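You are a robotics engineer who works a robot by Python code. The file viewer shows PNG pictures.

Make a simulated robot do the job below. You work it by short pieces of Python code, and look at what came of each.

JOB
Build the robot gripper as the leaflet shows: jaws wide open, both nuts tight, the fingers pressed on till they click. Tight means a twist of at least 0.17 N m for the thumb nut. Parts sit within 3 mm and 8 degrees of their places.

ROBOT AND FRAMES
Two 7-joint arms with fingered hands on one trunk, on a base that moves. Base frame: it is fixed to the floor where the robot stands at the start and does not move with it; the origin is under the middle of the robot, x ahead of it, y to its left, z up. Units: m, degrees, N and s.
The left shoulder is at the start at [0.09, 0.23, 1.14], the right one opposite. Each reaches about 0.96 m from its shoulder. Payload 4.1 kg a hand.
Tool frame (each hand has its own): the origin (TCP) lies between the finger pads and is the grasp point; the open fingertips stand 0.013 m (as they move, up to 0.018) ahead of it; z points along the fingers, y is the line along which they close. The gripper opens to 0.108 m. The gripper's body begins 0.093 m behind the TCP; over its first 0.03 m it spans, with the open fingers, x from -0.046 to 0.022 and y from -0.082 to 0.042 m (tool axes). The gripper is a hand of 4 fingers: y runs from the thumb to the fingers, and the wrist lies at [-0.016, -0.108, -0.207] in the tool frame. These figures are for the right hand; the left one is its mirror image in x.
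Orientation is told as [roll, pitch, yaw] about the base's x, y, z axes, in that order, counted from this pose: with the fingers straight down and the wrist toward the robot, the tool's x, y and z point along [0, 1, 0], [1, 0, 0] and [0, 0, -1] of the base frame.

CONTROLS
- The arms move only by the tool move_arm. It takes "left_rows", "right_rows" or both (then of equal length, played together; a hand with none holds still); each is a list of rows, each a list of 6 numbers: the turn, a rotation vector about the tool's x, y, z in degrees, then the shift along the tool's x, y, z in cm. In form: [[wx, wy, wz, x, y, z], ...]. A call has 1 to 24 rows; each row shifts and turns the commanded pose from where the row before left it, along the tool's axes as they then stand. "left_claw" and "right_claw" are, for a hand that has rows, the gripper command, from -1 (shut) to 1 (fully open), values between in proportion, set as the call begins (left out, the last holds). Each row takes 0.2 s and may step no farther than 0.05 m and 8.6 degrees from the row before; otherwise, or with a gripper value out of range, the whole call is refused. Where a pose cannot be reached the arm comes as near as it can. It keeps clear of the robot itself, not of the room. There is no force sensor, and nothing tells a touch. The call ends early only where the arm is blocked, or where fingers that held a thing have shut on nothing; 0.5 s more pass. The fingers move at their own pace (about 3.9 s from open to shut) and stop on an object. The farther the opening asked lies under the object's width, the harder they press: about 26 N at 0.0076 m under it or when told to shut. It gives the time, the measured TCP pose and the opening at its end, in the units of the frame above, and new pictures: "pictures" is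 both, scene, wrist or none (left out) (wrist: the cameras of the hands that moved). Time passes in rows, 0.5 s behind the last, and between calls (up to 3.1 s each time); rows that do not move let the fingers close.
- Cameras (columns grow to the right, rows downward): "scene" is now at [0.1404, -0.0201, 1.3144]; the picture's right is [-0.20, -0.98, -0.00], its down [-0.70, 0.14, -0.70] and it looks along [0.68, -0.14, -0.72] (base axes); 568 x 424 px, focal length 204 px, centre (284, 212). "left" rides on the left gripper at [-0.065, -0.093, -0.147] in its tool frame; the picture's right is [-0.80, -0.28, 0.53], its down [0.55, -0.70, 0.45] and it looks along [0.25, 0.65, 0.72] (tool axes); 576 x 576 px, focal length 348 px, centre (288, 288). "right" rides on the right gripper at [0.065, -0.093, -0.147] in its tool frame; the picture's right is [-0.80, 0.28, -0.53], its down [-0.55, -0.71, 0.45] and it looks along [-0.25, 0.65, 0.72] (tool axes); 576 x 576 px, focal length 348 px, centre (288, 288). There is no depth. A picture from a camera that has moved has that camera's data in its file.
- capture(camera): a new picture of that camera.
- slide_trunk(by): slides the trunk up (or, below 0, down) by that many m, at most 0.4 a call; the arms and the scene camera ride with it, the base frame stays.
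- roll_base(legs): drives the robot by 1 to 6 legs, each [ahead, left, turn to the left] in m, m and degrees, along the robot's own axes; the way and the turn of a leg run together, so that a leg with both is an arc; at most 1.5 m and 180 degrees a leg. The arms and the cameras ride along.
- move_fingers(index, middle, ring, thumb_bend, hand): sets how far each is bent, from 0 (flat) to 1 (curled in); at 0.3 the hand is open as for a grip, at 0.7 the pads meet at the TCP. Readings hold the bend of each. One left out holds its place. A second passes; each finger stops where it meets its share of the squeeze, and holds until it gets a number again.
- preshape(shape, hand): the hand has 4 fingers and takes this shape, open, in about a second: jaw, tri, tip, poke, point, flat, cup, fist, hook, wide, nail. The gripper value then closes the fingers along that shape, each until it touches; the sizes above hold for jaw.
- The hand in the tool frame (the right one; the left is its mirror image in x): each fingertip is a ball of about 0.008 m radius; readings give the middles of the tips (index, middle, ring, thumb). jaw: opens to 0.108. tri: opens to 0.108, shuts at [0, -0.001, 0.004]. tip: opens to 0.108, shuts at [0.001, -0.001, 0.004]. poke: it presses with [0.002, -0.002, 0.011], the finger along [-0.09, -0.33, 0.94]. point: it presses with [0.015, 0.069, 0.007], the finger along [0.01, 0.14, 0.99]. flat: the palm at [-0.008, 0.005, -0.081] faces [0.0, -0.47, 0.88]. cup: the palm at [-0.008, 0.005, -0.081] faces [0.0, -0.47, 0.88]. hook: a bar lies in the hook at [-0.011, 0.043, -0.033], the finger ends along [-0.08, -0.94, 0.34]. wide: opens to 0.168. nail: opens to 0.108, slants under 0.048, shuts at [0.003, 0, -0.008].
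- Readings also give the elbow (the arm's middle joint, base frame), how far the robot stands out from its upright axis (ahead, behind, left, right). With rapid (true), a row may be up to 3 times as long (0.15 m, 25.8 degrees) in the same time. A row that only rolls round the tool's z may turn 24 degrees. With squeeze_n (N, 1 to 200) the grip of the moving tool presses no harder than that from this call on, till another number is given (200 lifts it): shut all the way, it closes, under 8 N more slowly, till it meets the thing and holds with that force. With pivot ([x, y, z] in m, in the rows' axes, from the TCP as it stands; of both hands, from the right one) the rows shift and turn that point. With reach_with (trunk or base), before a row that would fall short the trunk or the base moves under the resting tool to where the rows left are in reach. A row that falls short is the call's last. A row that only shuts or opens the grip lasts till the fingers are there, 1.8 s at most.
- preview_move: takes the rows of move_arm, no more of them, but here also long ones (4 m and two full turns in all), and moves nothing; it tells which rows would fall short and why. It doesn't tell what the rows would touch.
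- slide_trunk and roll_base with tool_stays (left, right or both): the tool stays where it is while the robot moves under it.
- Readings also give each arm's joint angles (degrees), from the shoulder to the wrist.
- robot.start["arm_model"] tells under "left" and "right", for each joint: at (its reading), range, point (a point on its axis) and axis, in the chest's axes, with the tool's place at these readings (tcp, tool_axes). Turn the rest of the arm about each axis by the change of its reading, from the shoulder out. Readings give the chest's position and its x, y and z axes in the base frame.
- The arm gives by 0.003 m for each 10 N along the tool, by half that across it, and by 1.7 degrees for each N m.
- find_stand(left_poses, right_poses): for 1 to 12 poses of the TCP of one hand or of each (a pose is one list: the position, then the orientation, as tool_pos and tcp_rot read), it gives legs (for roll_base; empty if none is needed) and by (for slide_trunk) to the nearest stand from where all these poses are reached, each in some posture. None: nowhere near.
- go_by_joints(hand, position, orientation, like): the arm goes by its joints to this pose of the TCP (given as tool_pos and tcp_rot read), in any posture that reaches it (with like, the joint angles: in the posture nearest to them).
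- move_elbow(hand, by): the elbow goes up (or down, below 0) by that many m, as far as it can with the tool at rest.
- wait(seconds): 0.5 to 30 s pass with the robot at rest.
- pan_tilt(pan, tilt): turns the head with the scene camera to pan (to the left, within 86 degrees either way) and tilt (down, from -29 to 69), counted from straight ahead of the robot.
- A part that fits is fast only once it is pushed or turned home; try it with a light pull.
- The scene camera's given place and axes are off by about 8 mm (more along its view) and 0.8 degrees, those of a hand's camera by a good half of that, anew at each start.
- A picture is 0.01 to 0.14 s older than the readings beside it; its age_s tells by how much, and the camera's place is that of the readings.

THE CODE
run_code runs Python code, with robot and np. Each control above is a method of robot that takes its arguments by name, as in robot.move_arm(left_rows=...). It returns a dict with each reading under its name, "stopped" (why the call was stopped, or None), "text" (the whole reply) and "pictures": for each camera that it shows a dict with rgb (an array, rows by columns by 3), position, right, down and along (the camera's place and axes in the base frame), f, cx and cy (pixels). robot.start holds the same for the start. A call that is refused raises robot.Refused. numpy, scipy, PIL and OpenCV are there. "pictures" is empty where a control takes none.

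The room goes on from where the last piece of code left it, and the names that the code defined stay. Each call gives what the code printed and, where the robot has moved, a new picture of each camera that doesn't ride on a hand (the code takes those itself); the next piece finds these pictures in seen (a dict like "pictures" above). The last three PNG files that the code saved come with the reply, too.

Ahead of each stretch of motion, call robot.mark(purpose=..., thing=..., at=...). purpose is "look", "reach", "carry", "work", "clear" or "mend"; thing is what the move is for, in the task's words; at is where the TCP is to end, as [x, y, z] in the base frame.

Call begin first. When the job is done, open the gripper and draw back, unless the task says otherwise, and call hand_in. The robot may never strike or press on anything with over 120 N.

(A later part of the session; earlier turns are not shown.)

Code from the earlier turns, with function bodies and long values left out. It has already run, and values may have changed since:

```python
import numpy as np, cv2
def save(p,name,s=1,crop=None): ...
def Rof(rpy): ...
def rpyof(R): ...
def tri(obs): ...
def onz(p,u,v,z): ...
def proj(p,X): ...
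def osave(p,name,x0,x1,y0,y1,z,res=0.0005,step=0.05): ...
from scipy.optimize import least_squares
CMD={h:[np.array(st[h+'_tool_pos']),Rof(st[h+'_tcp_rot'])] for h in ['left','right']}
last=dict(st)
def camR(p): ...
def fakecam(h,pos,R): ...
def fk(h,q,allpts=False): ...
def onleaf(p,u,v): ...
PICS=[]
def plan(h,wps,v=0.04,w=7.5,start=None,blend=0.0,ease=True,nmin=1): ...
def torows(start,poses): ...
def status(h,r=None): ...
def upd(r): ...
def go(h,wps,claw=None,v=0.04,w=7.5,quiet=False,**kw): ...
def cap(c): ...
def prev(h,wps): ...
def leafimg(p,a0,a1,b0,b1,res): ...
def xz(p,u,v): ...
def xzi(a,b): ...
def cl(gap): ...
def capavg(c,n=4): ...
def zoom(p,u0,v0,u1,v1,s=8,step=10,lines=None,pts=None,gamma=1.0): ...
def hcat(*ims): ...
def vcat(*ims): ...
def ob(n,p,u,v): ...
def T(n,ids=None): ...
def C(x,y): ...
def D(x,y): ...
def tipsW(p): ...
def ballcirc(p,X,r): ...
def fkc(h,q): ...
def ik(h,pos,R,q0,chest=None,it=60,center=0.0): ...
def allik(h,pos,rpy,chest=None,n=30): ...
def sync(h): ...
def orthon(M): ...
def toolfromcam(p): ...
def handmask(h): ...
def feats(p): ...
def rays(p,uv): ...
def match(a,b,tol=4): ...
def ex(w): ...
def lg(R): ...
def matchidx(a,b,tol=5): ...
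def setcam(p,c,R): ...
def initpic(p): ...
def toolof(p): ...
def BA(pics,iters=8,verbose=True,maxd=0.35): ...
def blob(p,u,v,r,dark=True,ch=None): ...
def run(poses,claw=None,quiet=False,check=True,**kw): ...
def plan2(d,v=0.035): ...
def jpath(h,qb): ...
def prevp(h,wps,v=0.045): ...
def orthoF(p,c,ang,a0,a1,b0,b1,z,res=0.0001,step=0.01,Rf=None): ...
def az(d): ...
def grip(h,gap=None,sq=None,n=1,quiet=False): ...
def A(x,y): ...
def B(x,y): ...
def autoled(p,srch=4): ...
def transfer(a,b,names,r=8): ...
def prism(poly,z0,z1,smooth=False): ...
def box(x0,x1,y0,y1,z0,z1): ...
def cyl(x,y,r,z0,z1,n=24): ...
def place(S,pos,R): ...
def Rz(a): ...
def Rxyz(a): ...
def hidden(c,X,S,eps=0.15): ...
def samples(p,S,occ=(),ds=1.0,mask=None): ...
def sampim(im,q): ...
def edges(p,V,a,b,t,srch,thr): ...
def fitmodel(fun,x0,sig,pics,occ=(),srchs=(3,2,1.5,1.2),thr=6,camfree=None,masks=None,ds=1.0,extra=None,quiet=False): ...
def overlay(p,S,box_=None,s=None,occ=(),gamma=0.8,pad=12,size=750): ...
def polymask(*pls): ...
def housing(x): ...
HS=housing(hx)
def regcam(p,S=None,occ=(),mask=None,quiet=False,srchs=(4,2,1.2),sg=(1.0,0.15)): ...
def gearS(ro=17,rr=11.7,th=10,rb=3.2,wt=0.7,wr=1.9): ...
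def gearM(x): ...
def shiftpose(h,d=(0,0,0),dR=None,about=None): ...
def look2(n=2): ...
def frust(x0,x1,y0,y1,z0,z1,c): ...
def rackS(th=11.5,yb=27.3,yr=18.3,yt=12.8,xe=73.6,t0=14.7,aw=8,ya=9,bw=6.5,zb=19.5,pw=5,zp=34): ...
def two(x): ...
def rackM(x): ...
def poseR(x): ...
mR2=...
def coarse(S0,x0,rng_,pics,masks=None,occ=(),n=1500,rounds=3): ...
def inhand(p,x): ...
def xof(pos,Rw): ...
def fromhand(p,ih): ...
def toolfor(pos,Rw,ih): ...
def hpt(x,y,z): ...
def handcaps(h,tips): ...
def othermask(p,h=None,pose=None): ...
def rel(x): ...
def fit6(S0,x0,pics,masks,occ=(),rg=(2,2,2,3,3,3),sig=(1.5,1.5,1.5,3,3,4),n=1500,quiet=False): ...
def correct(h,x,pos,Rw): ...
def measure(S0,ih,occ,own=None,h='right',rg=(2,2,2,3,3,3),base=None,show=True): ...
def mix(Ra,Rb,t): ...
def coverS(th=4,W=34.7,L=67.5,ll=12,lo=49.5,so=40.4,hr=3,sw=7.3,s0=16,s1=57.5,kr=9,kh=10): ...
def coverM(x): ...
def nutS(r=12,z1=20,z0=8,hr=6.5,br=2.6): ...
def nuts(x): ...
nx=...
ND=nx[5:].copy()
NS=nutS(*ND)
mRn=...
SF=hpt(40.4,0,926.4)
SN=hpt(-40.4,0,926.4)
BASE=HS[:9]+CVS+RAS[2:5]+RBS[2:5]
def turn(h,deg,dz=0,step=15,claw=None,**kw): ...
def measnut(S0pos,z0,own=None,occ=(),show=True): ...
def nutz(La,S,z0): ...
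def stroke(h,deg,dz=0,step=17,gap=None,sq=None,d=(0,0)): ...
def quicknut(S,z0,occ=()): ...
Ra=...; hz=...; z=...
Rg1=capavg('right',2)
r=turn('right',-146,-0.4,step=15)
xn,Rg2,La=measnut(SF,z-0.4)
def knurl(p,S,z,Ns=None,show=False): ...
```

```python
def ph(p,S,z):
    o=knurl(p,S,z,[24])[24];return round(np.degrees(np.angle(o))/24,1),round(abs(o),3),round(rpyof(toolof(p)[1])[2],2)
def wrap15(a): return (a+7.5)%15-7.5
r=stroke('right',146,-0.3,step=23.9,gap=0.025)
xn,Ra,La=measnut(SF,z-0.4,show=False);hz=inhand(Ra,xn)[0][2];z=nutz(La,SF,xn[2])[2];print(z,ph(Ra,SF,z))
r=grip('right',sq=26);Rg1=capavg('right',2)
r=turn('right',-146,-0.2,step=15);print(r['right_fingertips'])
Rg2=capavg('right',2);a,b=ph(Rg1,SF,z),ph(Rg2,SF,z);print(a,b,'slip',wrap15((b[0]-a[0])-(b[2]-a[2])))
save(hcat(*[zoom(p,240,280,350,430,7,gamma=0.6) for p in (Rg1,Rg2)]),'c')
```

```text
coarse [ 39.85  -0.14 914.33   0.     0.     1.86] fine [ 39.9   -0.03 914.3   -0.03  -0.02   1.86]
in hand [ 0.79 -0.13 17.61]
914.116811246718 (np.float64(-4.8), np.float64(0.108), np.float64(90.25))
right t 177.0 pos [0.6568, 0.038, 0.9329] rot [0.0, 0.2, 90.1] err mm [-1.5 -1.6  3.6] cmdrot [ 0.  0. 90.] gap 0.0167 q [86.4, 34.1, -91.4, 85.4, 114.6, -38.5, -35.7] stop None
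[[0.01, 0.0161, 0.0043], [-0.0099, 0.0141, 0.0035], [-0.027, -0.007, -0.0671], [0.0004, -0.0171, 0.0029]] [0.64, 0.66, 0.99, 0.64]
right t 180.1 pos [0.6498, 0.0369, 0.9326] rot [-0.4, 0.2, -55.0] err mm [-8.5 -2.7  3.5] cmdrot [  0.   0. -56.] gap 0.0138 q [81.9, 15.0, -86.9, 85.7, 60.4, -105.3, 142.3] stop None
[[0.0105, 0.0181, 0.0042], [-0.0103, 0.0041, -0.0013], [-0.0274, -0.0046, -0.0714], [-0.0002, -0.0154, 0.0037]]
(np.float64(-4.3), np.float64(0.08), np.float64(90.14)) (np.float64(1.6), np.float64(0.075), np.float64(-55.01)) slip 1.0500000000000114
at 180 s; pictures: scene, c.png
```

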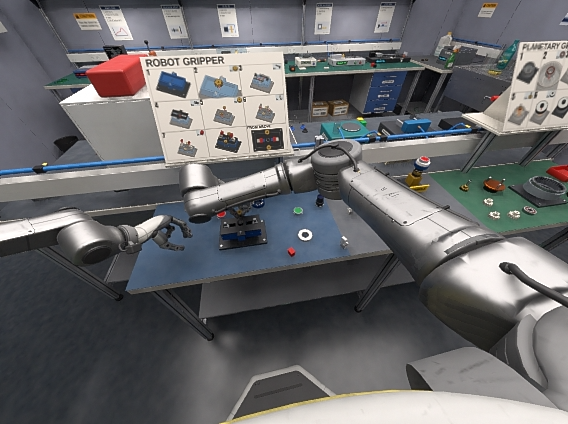

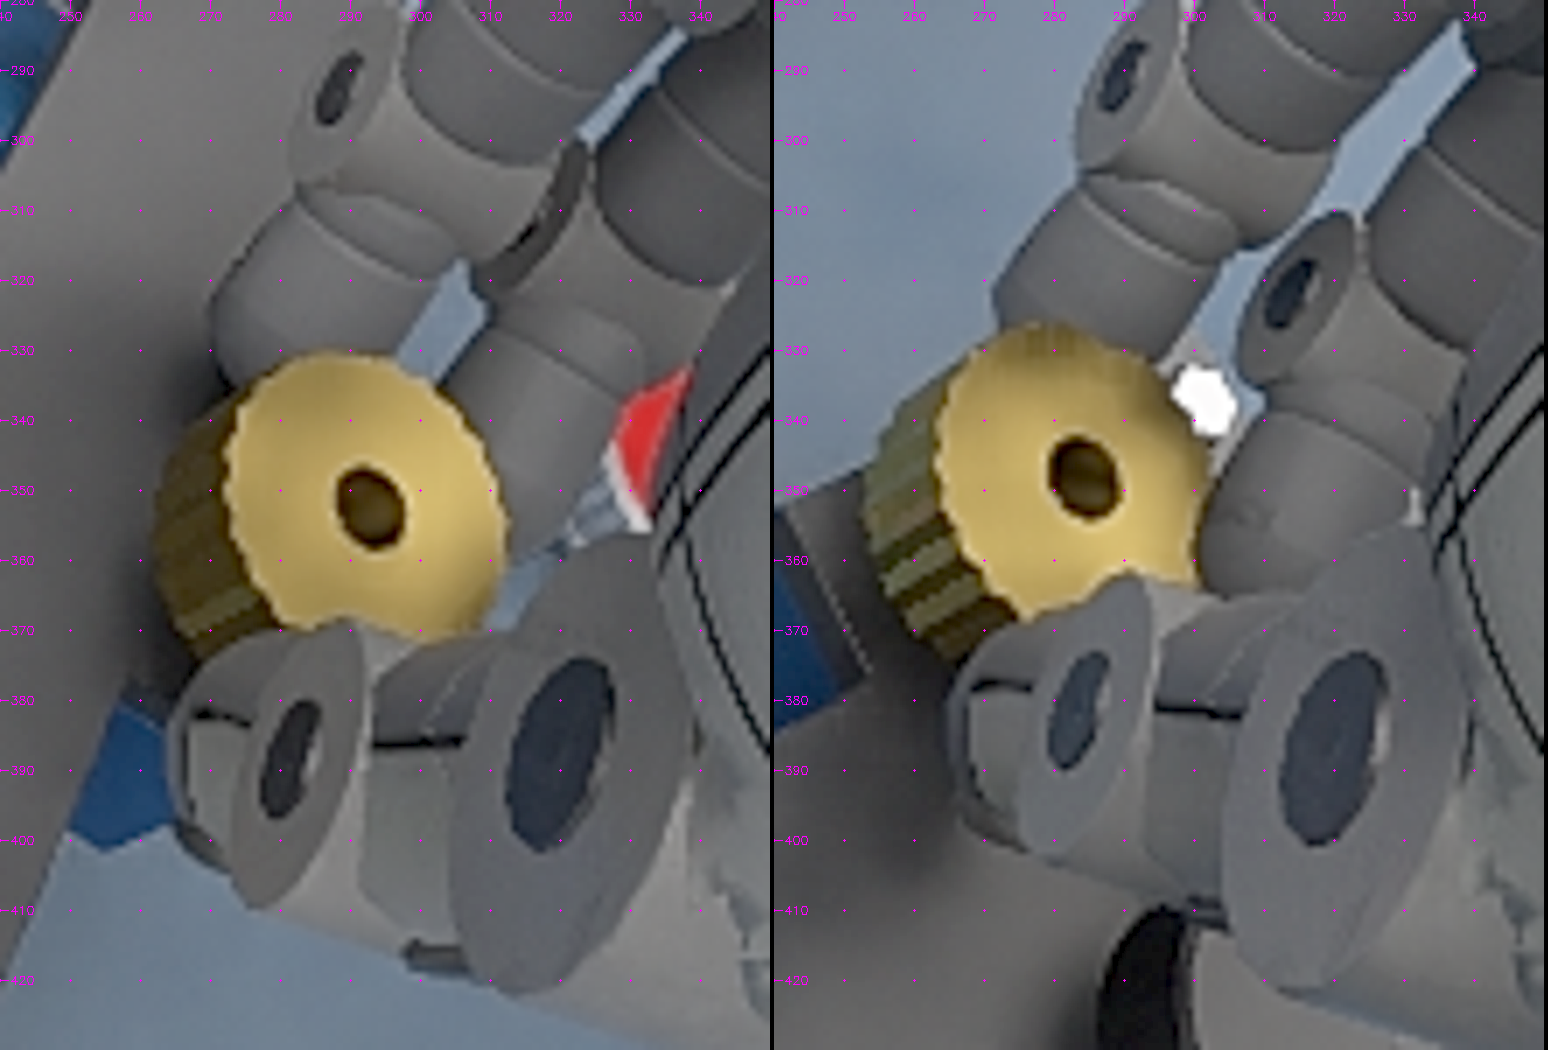

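```python
NFS=place(NS,np.r_[SF[:2],914.0],np.eye(3))
def handpose(p,extra=()):
    initpic(p);regcam(p,S=BASE+list(extra),mask=mRn,quiet=True,sg=(2,0.5));regcam(p,S=BASE+list(extra),mask=mRn,quiet=True,sg=(2,0.5),srchs=(1.5,1));t,R=toolof(p);return np.r_[t*1000,rpyof(R)].round(2)
print(handpose(Rg2,NFS))
r=grip('right',0.027)
Ra=capavg('right',3);print(handpose(Ra,NFS),ph(Ra,SF,914))
save(Ra,'a',2)
```

```text
[651.43  36.62 932.    -0.59   0.67 -55.22]
right t 182.4 pos [0.6555, 0.039, 0.9348] rot [0.1, 0.1, -55.5] err mm [-2.8 -0.6  5.7] cmdrot [  0.   0. -56.] gap 0.0294 q [82.0, 14.9, -86.7, 85.6, 60.2, -105.5, 142.7] stop None
[[0.0096, 0.0208, 0.0041], [-0.0107, 0.0208, 0.0032], [-0.0271, -0.0087, -0.06], [-0.0008, -0.0222, 0.0029]] [0.6, 0.6, 0.95, 0.59]
[656.69  39.02 932.    -0.12   0.59 -55.63] (np.float64(2.9), np.float64(0.108), np.float64(-55.63))
at 182 s; pictures: scene, a.png
```

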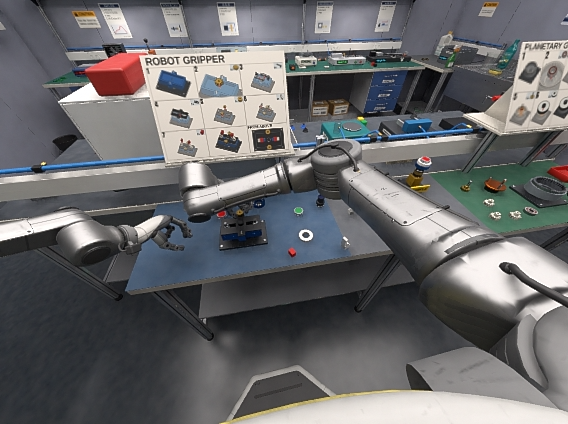

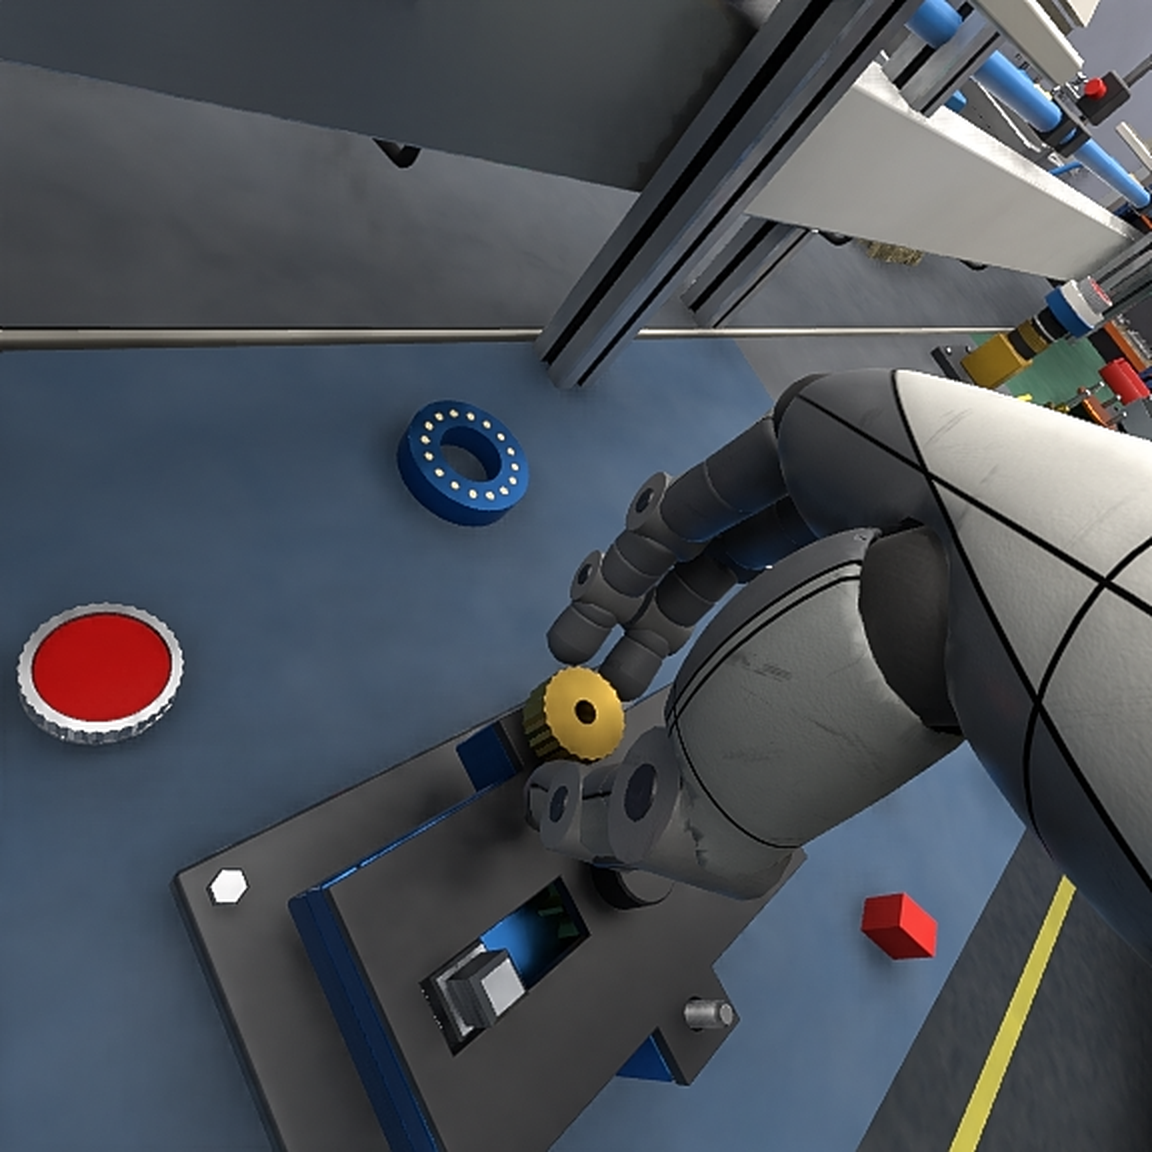

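```python
r=turn('right',131,0,step=23.9,claw=cl(0.025))
Ra=capavg('right',3);print('free',handpose(Ra,NFS),ph(Ra,SF,914))
r=grip('right',sq=26);Rg1=capavg('right',3);print('grip',handpose(Rg1,NFS),ph(Rg1,SF,914))
r=turn('right',-10,0,step=5);print(r['right_fingertips']);Rg2=capavg('right',3);print('-10',handpose(Rg2,NFS),ph(Rg2,SF,914))
save(hcat(*[zoom(p,240,280,350,430,7,gamma=0.6) for p in (Rg1,Rg2)]),'c')
```

```text
right t 185.3 pos [0.6586, 0.0403, 0.9328] rot [-0.1, 0.2, 75.2] err mm [0.3 0.7 3.7] cmdrot [ 0.  0. 75.] gap 0.0242 q [95.3, 34.5, -107.8, 93.5, 103.8, -20.1, -6.2] stop None
free [657.7   39.28 932.85  -0.43   0.24  75.05] (np.float64(3.2), np.float64(0.058), np.float64(75.05))
right t 186.6 pos [0.6582, 0.0385, 0.9327] rot [0.0, 0.1, 75.1] err mm [-0.1 -1.1  3.6] cmdrot [ 0.  0. 75.] gap 0.0149 q [95.3, 34.6, -107.8, 93.4, 103.8, -20.2, -6.3] stop None
[[0.0103, 0.0156, 0.0053], [-0.0104, 0.0137, 0.003], [-0.0261, -0.0079, -0.0648], [0.0009, -0.0171, 0.0033]] [0.64, 0.67, 0.98, 0.64]
grip [659.22  38.1  931.87   1.83   1.47  75.08] (np.float64(-4.3), np.float64(0.063), np.float64(75.08))
right t 187.5 pos [0.658, 0.0382, 0.9328] rot [0.2, 0.0, 65.5] err mm [-0.3 -1.4  3.7] cmdrot [ 0.  0. 65.] gap 0.0126 q [100.4, 33.3, -120.4, 97.2, 73.3, -9.6, 35.6] stop None
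[[0.0107, 0.0144, 0.0041], [-0.009, 0.0129, 0.0024], [-0.0266, -0.0043, -0.0713], [0.0009, -0.0171, 0.0033]]
-10 [658.25  38.41 932.81  -0.64   0.02  65.39] (np.float64(3.0), np.float64(0.065), np.float64(65.39))
at 187 s; pictures: scene, c.png
```

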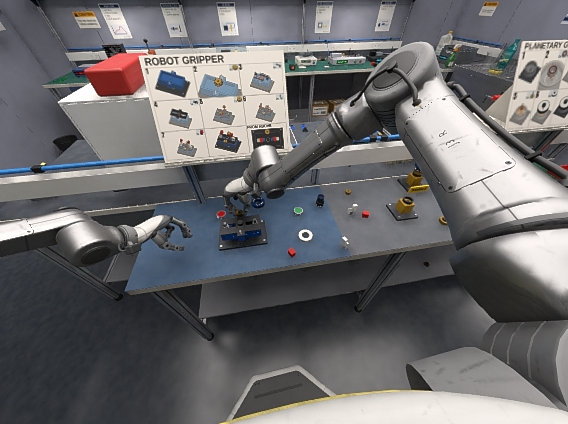

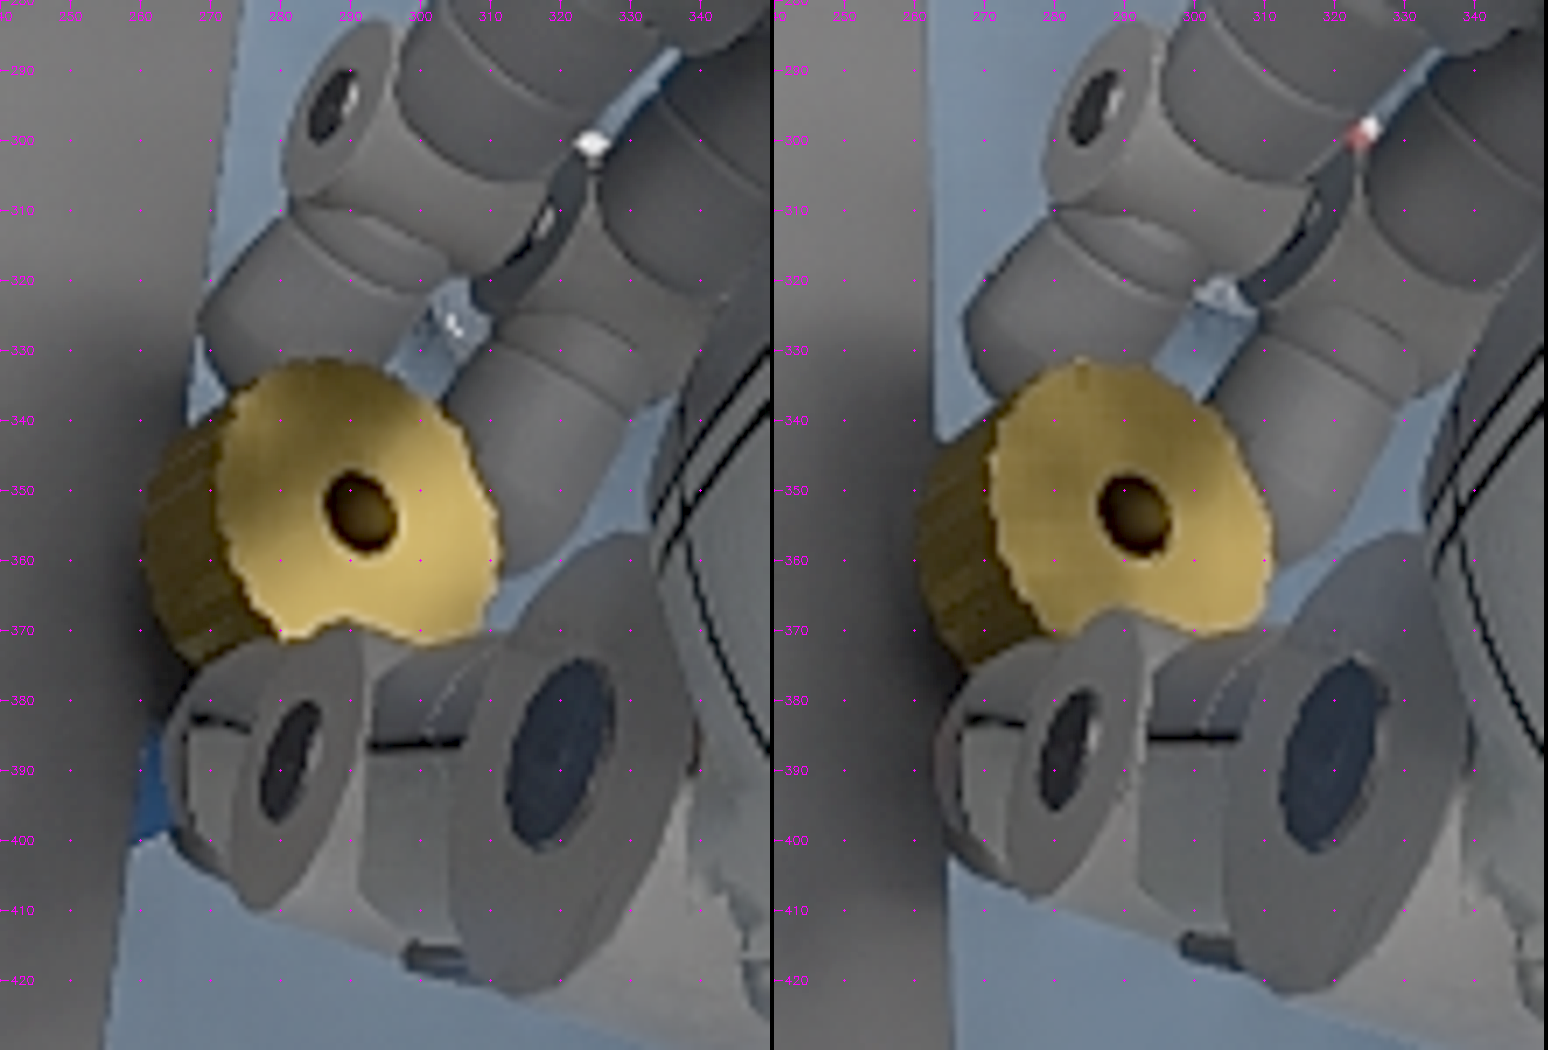

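```python
print(last['right_elbow'])
r=upd(robot.move_elbow(hand='right',by=-0.2));status('right');print(r['right_elbow'])
Rg1=capavg('right',3);print('grip',handpose(Rg1,NFS),ph(Rg1,SF,914))
r=turn('right',-12,0,step=6);print(r['right_fingertips']);Rg2=capavg('right',3);print('-12',handpose(Rg2,NFS),ph(Rg2,SF,914))
save(hcat(*[zoom(p,240,280,350,430,7,gamma=0.6) for p in (Rg1,Rg2)]),'c')
```

```text
[0.4649, -0.2938, 1.35]
right t 189.1 pos [0.6578, 0.038, 0.9321] rot [0.1, 0.1, 65.3] err mm [-0.5 -1.6  3. ] cmdrot [ 0.  0. 65.] gap 0.0131 q [65.5, 33.8, -67.9, 96.8, 66.6, -53.1, 9.7] stop None
[0.4335, -0.3572, 1.147]
grip [657.89  38.48 932.52  -0.59  -0.18  65.38] (np.float64(3.1), np.float64(0.06), np.float64(65.38))
right t 190.0 pos [0.6573, 0.0383, 0.9318] rot [0.3, 0.0, 53.7] err mm [-1.  -1.3  2.7] cmdrot [ 0.  0. 53.] gap 0.0132 q [63.1, 33.1, -67.5, 99.6, 54.8, -56.5, 26.5] stop None
[[0.0105, 0.0141, 0.0039], [-0.0088, 0.0131, 0.0044], [-0.0266, -0.0043, -0.0713], [0.0009, -0.0171, 0.0033]]
-12 [657.37  38.42 932.45  -0.13  -0.45  53.74] (np.float64(2.4), np.float64(0.08), np.float64(53.74))
at 190 s; pictures: scene, c.png
```

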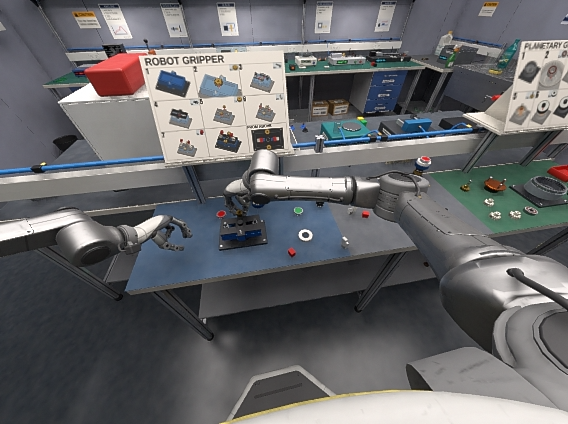

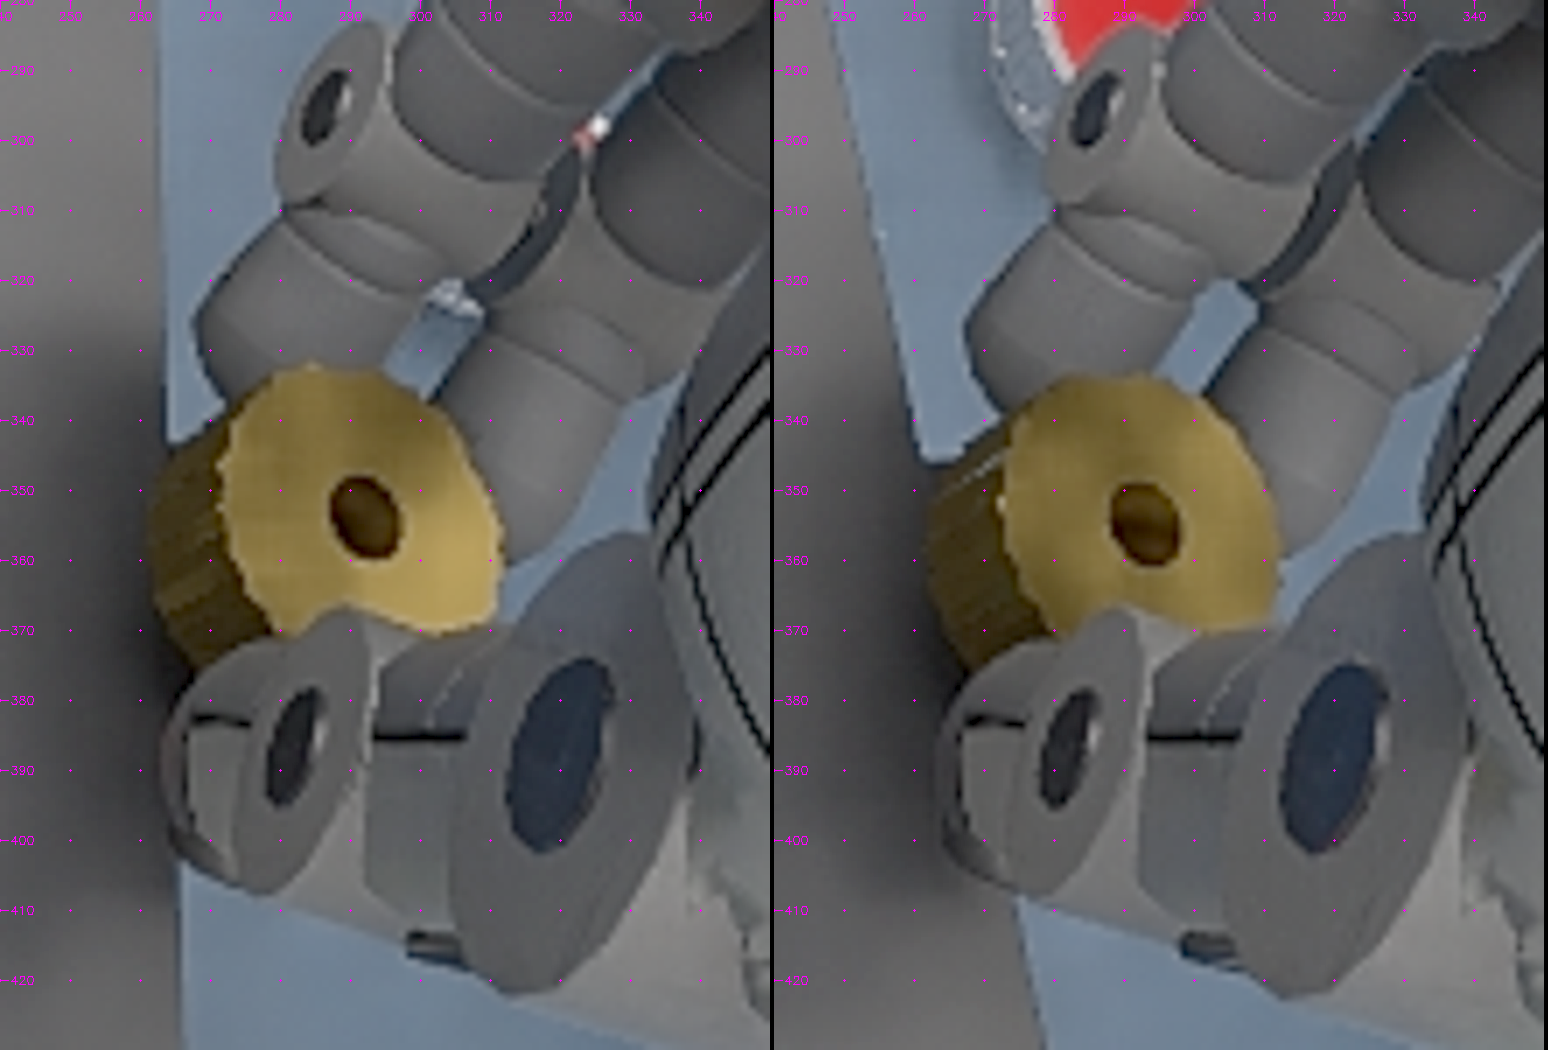

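```python
robot.mark(purpose='clear',thing='thumb nut',at=[0.6578,0.0396,0.965])
r=grip('right',0.029)
Ra=capavg('right',3);print('free',handpose(Ra,NFS),ph(Ra,SF,914))
def relrot(a,b):
    ga=cv2.cvtColor(a['rgb'],cv2.COLOR_RGB2GRAY);gb=cv2.cvtColor(b['rgb'],cv2.COLOR_RGB2GRAY)
    pt=cv2.goodFeaturesToTrack(ga,300,0.01,6,mask=handmask('right'));q,stt,err=cv2.calcOpticalFlowPyrLK(ga,gb,pt,None,winSize=(13,13),maxLevel=1)
    ok=(stt[:,0]>0)&(err[:,0]<4);return pt[ok,0]+0.5,q[ok,0]+0.5
pa,pb=relrot(Rg2,Ra);ra=rays(Rg2,pa);rb=rays(Rg2,pb)
inv=np.where(ra[:,2]<-0.3,-ra[:,2]/(Rg2['position'][2]-0.87),1.0)
sol=least_squares(lambda x:(np.cross(rb@ex(x[:3]).T,ra-inv[:,None]*x[3:])*348).ravel(),np.zeros(6),loss='soft_l1',f_scale=0.2,x_scale=1e-3)
print(len(pa),np.degrees(sol.x[:3]),sol.x[3:]*1000)
z,La=quicknut(SF,914);print(z)
save(hcat(*[zoom(p,255,325,320,380,9,gamma=0.7) for p in (PICS[Rg2['id']-4],PICS[Rg2['id']-3],Rg2,Ra)]),'c')
```

```text
right t 191.4 pos [0.6572, 0.0392, 0.9321] rot [0.2, 0.0, 53.4] err mm [-1.1 -0.4  3. ] cmdrot [ 0.  0. 53.] gap 0.0313 q [63.1, 33.1, -67.4, 99.8, 54.4, -56.6, 27.0] stop None
[[0.0104, 0.0223, 0.0039], [-0.0093, 0.0219, 0.0042], [-0.0274, -0.007, -0.0612], [-0.0011, -0.0242, 0.0032]] [0.59, 0.6, 0.96, 0.58]
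free [657.28  39.41 932.49  -0.12  -0.4   53.46] (np.float64(2.3), np.float64(0.05), np.float64(53.46))
42 [ 0.0764  0.0007 -0.2368] [-0.3435  1.4522  0.0542]
914.0383186566863
at 191 s; pictures: scene
```

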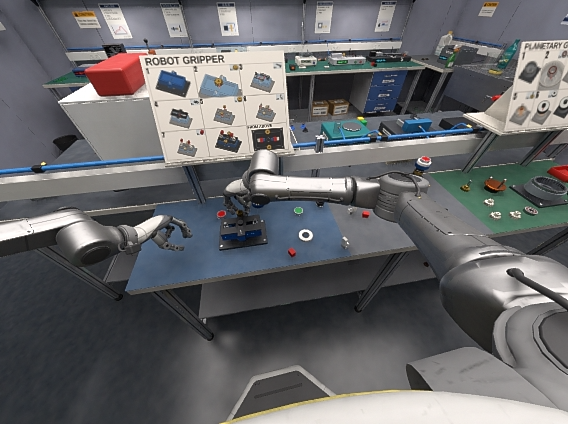

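```python
CMD['right'][0]=CMD['right'][0]+[-0.0005,-0.0004,0.003]
p,R=CMD['right'];Rn=Rof((0,-1,70))
robot.mark(purpose='reach',thing='second thumb nut',at=[0.754,-0.4323,0.867])
r=go('right',[(p+[0,0,0.022],R,0.012),(p+[0,-0.03,0.04],R),((0.675,-0.25,0.97),(0,-1,63)),((0.745,-0.415,0.935),Rn),((0.754,-0.4323,0.892),Rn,0.022)],v=0.04,claw=cl(0.033))
R16,L9=look2(4);initpic(R16)
xn=fit6(NS,np.r_[nx[2:4],849.1,0,0,0],[R16],[mR2],rg=(3,3,0,0,0,0),sig=(2,2,0.5,0,0,0));print(xn,toolof(R16)[0])
save(R16,'a',2.2);save(hcat(zoom(L9,330,140,576,330,5,gamma=0.7),overlay(R16,place(NS,xn[:3],np.eye(3)),size=400)),'b')
```

```text
right t 196.0 pos [0.7555, -0.4334, 0.8927] rot [0.0, -1.2, 70.3] err mm [ 1.5 -1.1  0.7] cmdrot [-0. -1. 70.] gap 0.0341 q [64.6, 39.6, -28.9, 21.4, 90.7, -83.1, -86.0] stop None
coarse [ 151.72 -467.51  849.1     0.      0.      1.86] fine [ 151.7  -467.66  849.11    0.      0.      1.86]
[ 753.7828 -431.4532  849.1096    0.        0.        0.    ] [ 0.7564 -0.4331  0.8927]
at 196 s; pictures: scene, a.png, b.png
```

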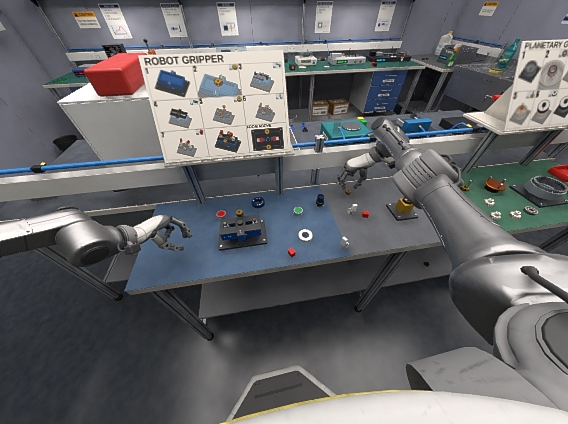

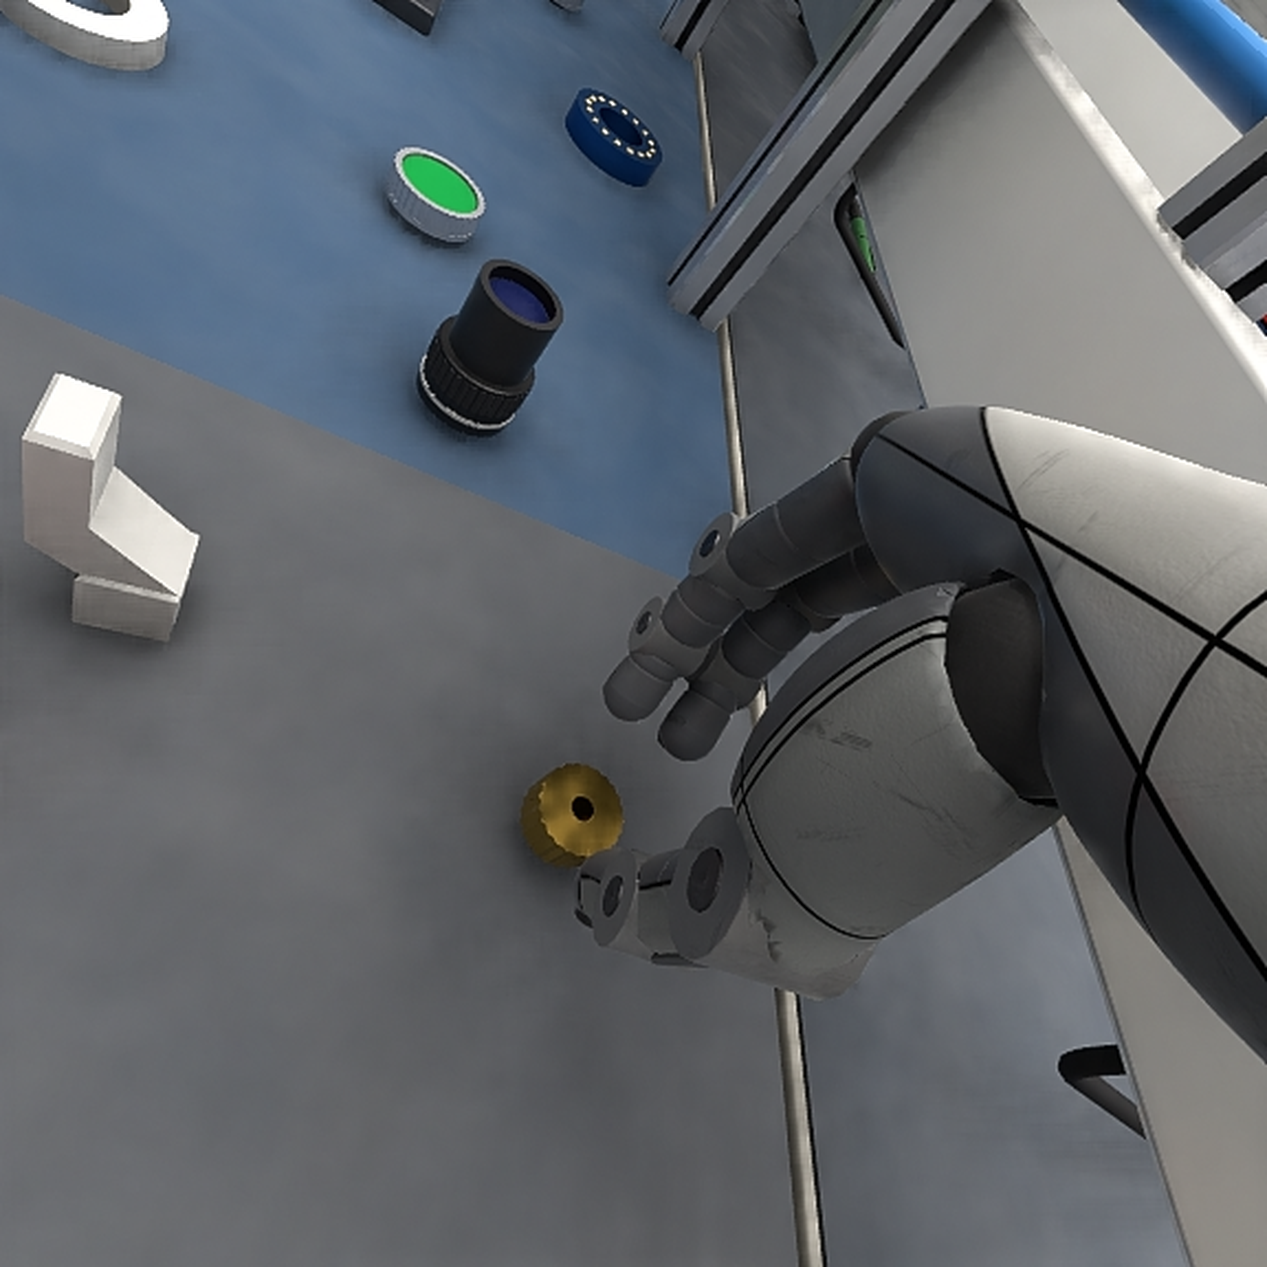

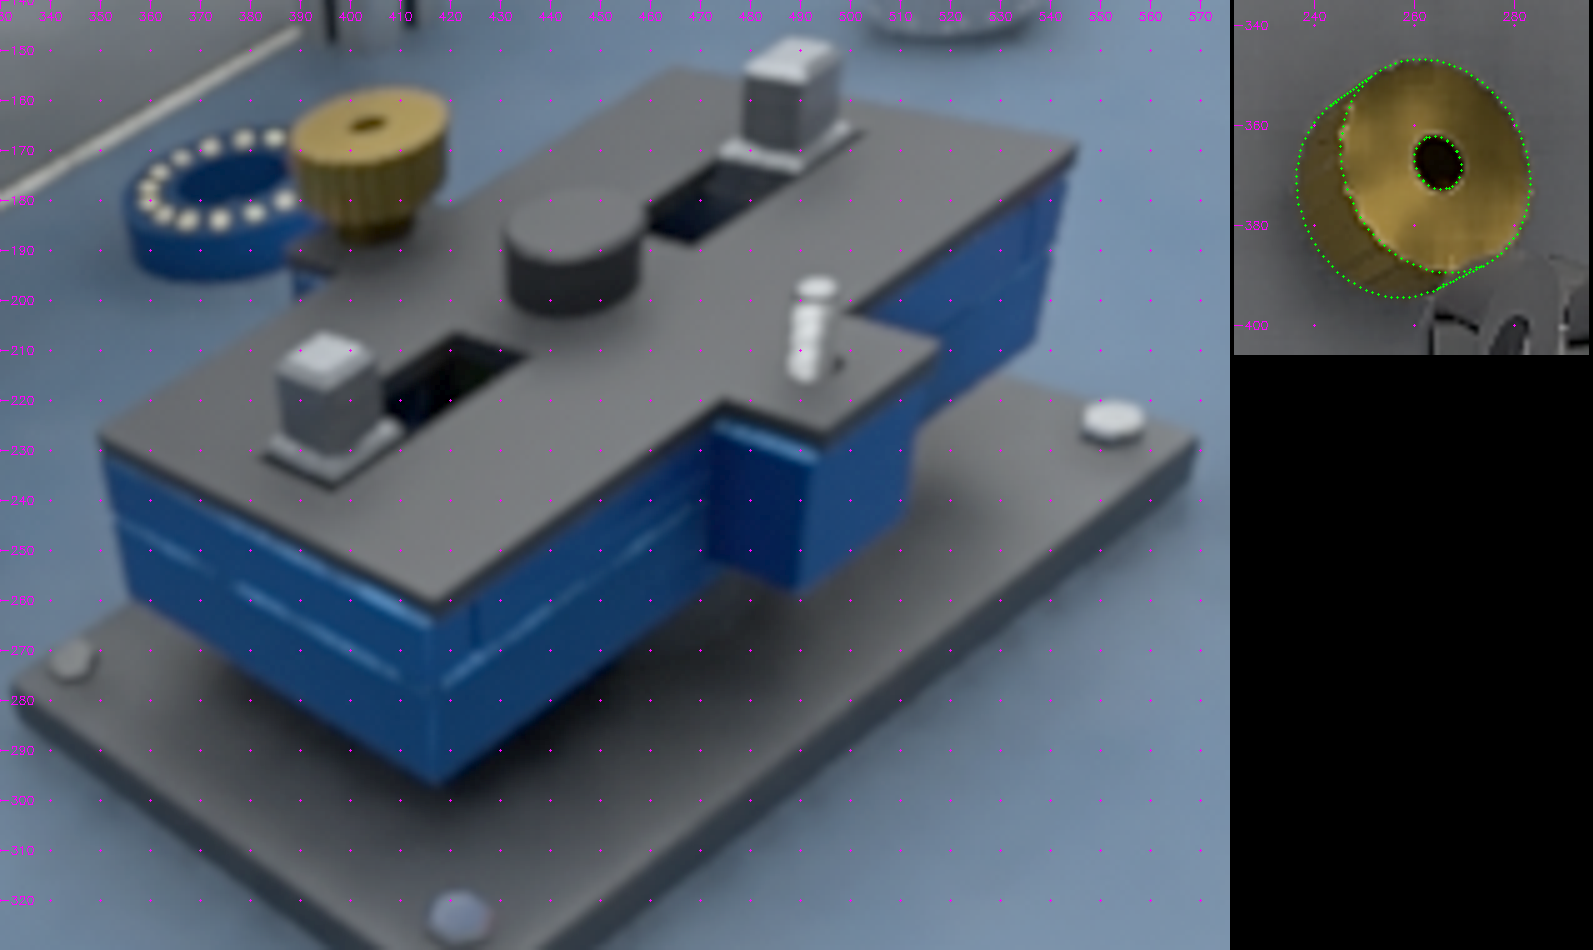

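```python
p1,Rn=shiftpose('right',(-2.3,1.5,-25.7),Rz(-13))
r=go('right',[(p1+[0,0,0.012],Rn,0.011),(p1,Rn,0.008)],claw=cl(0.032))
r=grip('right',sq=12)
Ra=capavg('right',3);initpic(Ra)
xn1=fit6(NS,xn,[Ra],[mRn],rg=(2,2,0.3,2,2,0),sig=(2,2,0.5,2,2,0));print(xn1,toolof(Ra)[0]);ih=inhand(Ra,xn1);print(ih[0])
save(overlay(Ra,place(NS,xn1[:3],poseR(xn1)),size=600,pad=30),'b')
assert abs(ih[0][0])<2 and abs(ih[0][1])<2 and last['right_finger_gap']>0.01
robot.mark(purpose='carry',thing='second thumb nut',at=[0.577,0.0422,0.936])
BASE=BASE+NFS
p,R=CMD['right'];RT=Rof((0,0,135));pT=SN/1000+[0,0,0.0178+0.005]
r=go('right',[(p+[0,0,0.02],R,0.012),(p+[-0.02,0.015,0.07],R),((0.64,-0.28,0.97),(0,0,85)),(pT+[0.002,-0.02,0.016],RT),(pT,RT,0.014)],v=0.04);print(r['right_fingertips'])
xn,Ra,La=measure(NS,ih,[],own=mRn,rg=(2,2,2,4,4,0),base=BASE)
```

```text
right t 198.0 pos [0.7534, -0.4304, 0.8677] rot [0.0, -1.0, 57.5] err mm [1.7 0.4 1.4] cmdrot [ 0. -1. 57.] gap 0.0327 q [50.1, 44.9, -26.5, 48.7, 87.7, -72.4, -62.0] stop None
right t 199.5 pos [0.7537, -0.4302, 0.8678] rot [0.0, -1.0, 57.5] err mm [2.  0.6 1.5] cmdrot [ 0. -1. 57.] gap 0.0186 q [50.1, 44.9, -26.5, 48.6, 87.8, -72.4, -62.0] stop None
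[[0.0094, 0.0163, 0.0038], [-0.0088, 0.0167, 0.0043], [-0.0276, -0.0077, -0.065], [0.0001, -0.0154, 0.0027]] [0.64, 0.63, 0.98, 0.64]
coarse [ 153.08 -464.86  849.3    -0.22    1.57    1.86] fine [ 153.03 -464.96  849.33   -0.05    1.52    1.86]
[ 755.2046 -428.7951  849.3279   -0.0546    1.5185    0.    ] [ 0.7531 -0.4301  0.8679]
[-1.011   1.927  18.5629]
right t 204.3 pos [0.5768, 0.0425, 0.9512] rot [0.0, -0.1, 135.2] err mm [-0.2  0.3  2. ] cmdrot [  0.   0. 135.] gap 0.0186 q [61.6, 19.9, -45.5, 85.2, 95.4, -95.0, -65.2] stop None
[[0.0101, 0.0158, 0.0037], [-0.0088, 0.0167, 0.0043], [-0.0269, -0.0048, -0.0715], [0.0001, -0.0154, 0.0027]]
expected [-41.27   2.26 932.22  -2.14  -0.34  79.5 ]
rigid    [-40.37   2.02 931.33  -2.03  -0.3   79.47]
coarse [-39.03   0.39 933.24  -2.47  -4.09  79.47] fine [-39.21   0.45 933.6   -1.87  -3.5   79.99]
coarse [-38.89   0.08 933.04  -3.75  -4.32  79.99] fine [-39.12   0.33 933.55  -2.27  -3.7   80.38]
at 204 s; pictures: scene, b.png, a.png
```

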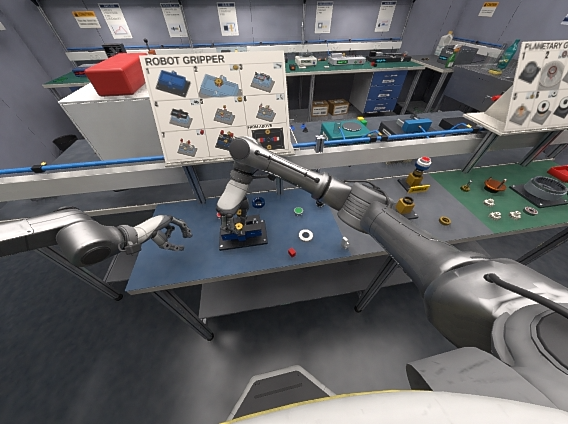

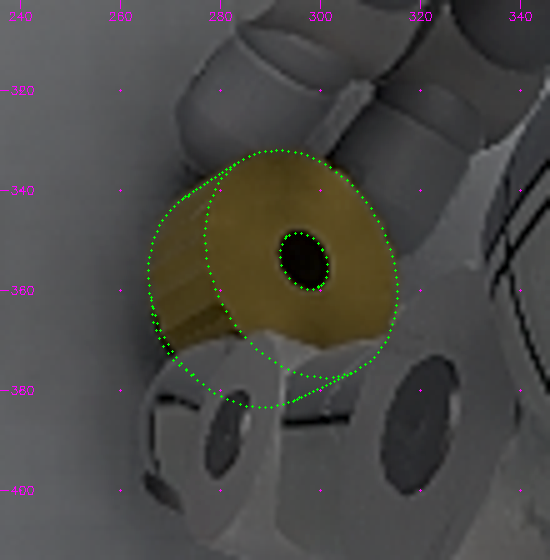

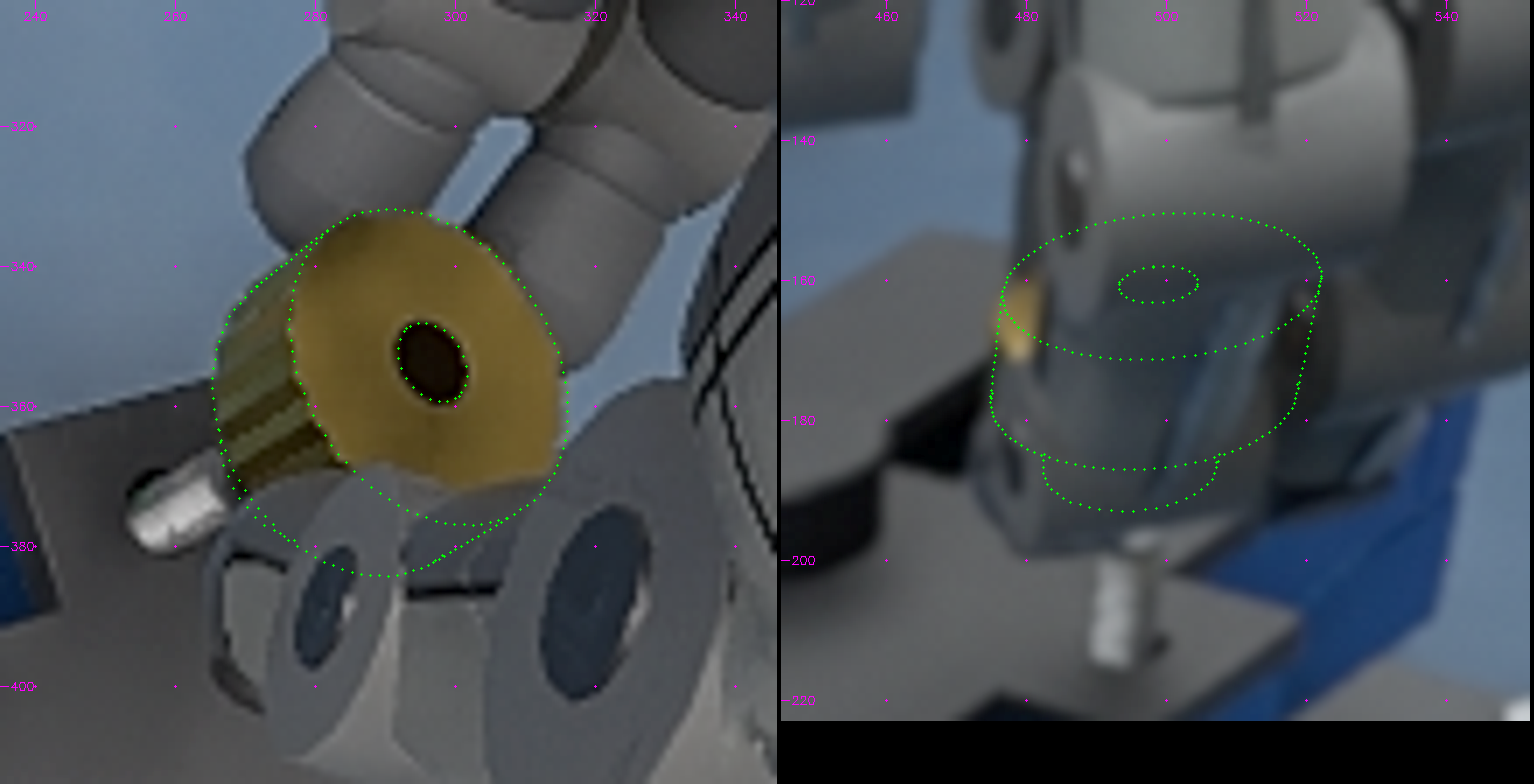

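```python
x0=fromhand(Ra,ih)
for zz in (931.0,931.7,932.4):
    x0[2]=zz;x=fit6(NS,x0,[Ra],[mRn],BASE,rg=(2,2,0,3,3,0),sig=(2,2,0.05,2,2,0));print(inhand(Ra,x)[0])
x0[2]=931.7;xn=fit6(NS,x0,[Ra],[mRn],BASE,rg=(2,2,0,3,3,0),sig=(2,2,0.05,2,2,0))
S=place(NS,xn[:3],poseR(xn))
save(hcat(overlay(Ra,S+HS[8:9],size=700,pad=20),overlay(La,S+HS[8:9],size=700,pad=20)),'a');save(overlay(Ra,BASE,size=1200),'b')
```

```text
coarse [-40.13   1.86 931.    -3.1   -1.89  79.47] fine [-40.04   2.   931.    -2.53  -1.73  79.47]
[-1.2145  1.6671 18.8956]
coarse [-39.97   1.46 931.7   -2.62  -2.05  79.47] fine [-39.91   1.62 931.7   -2.23  -1.85  79.47]
[-1.0304  1.3191 18.194 ]
coarse [-39.86   1.12 932.4   -2.11  -1.91  79.47] fine [-39.82   1.32 932.4   -1.77  -1.7   79.47]
[-0.8725  1.0454 17.4928]
coarse [-40.02   1.54 931.7   -2.37  -1.9   79.47] fine [-39.93   1.72 931.7   -2.    -1.69  79.47]
at 204 s; pictures: a.png, b.png
```

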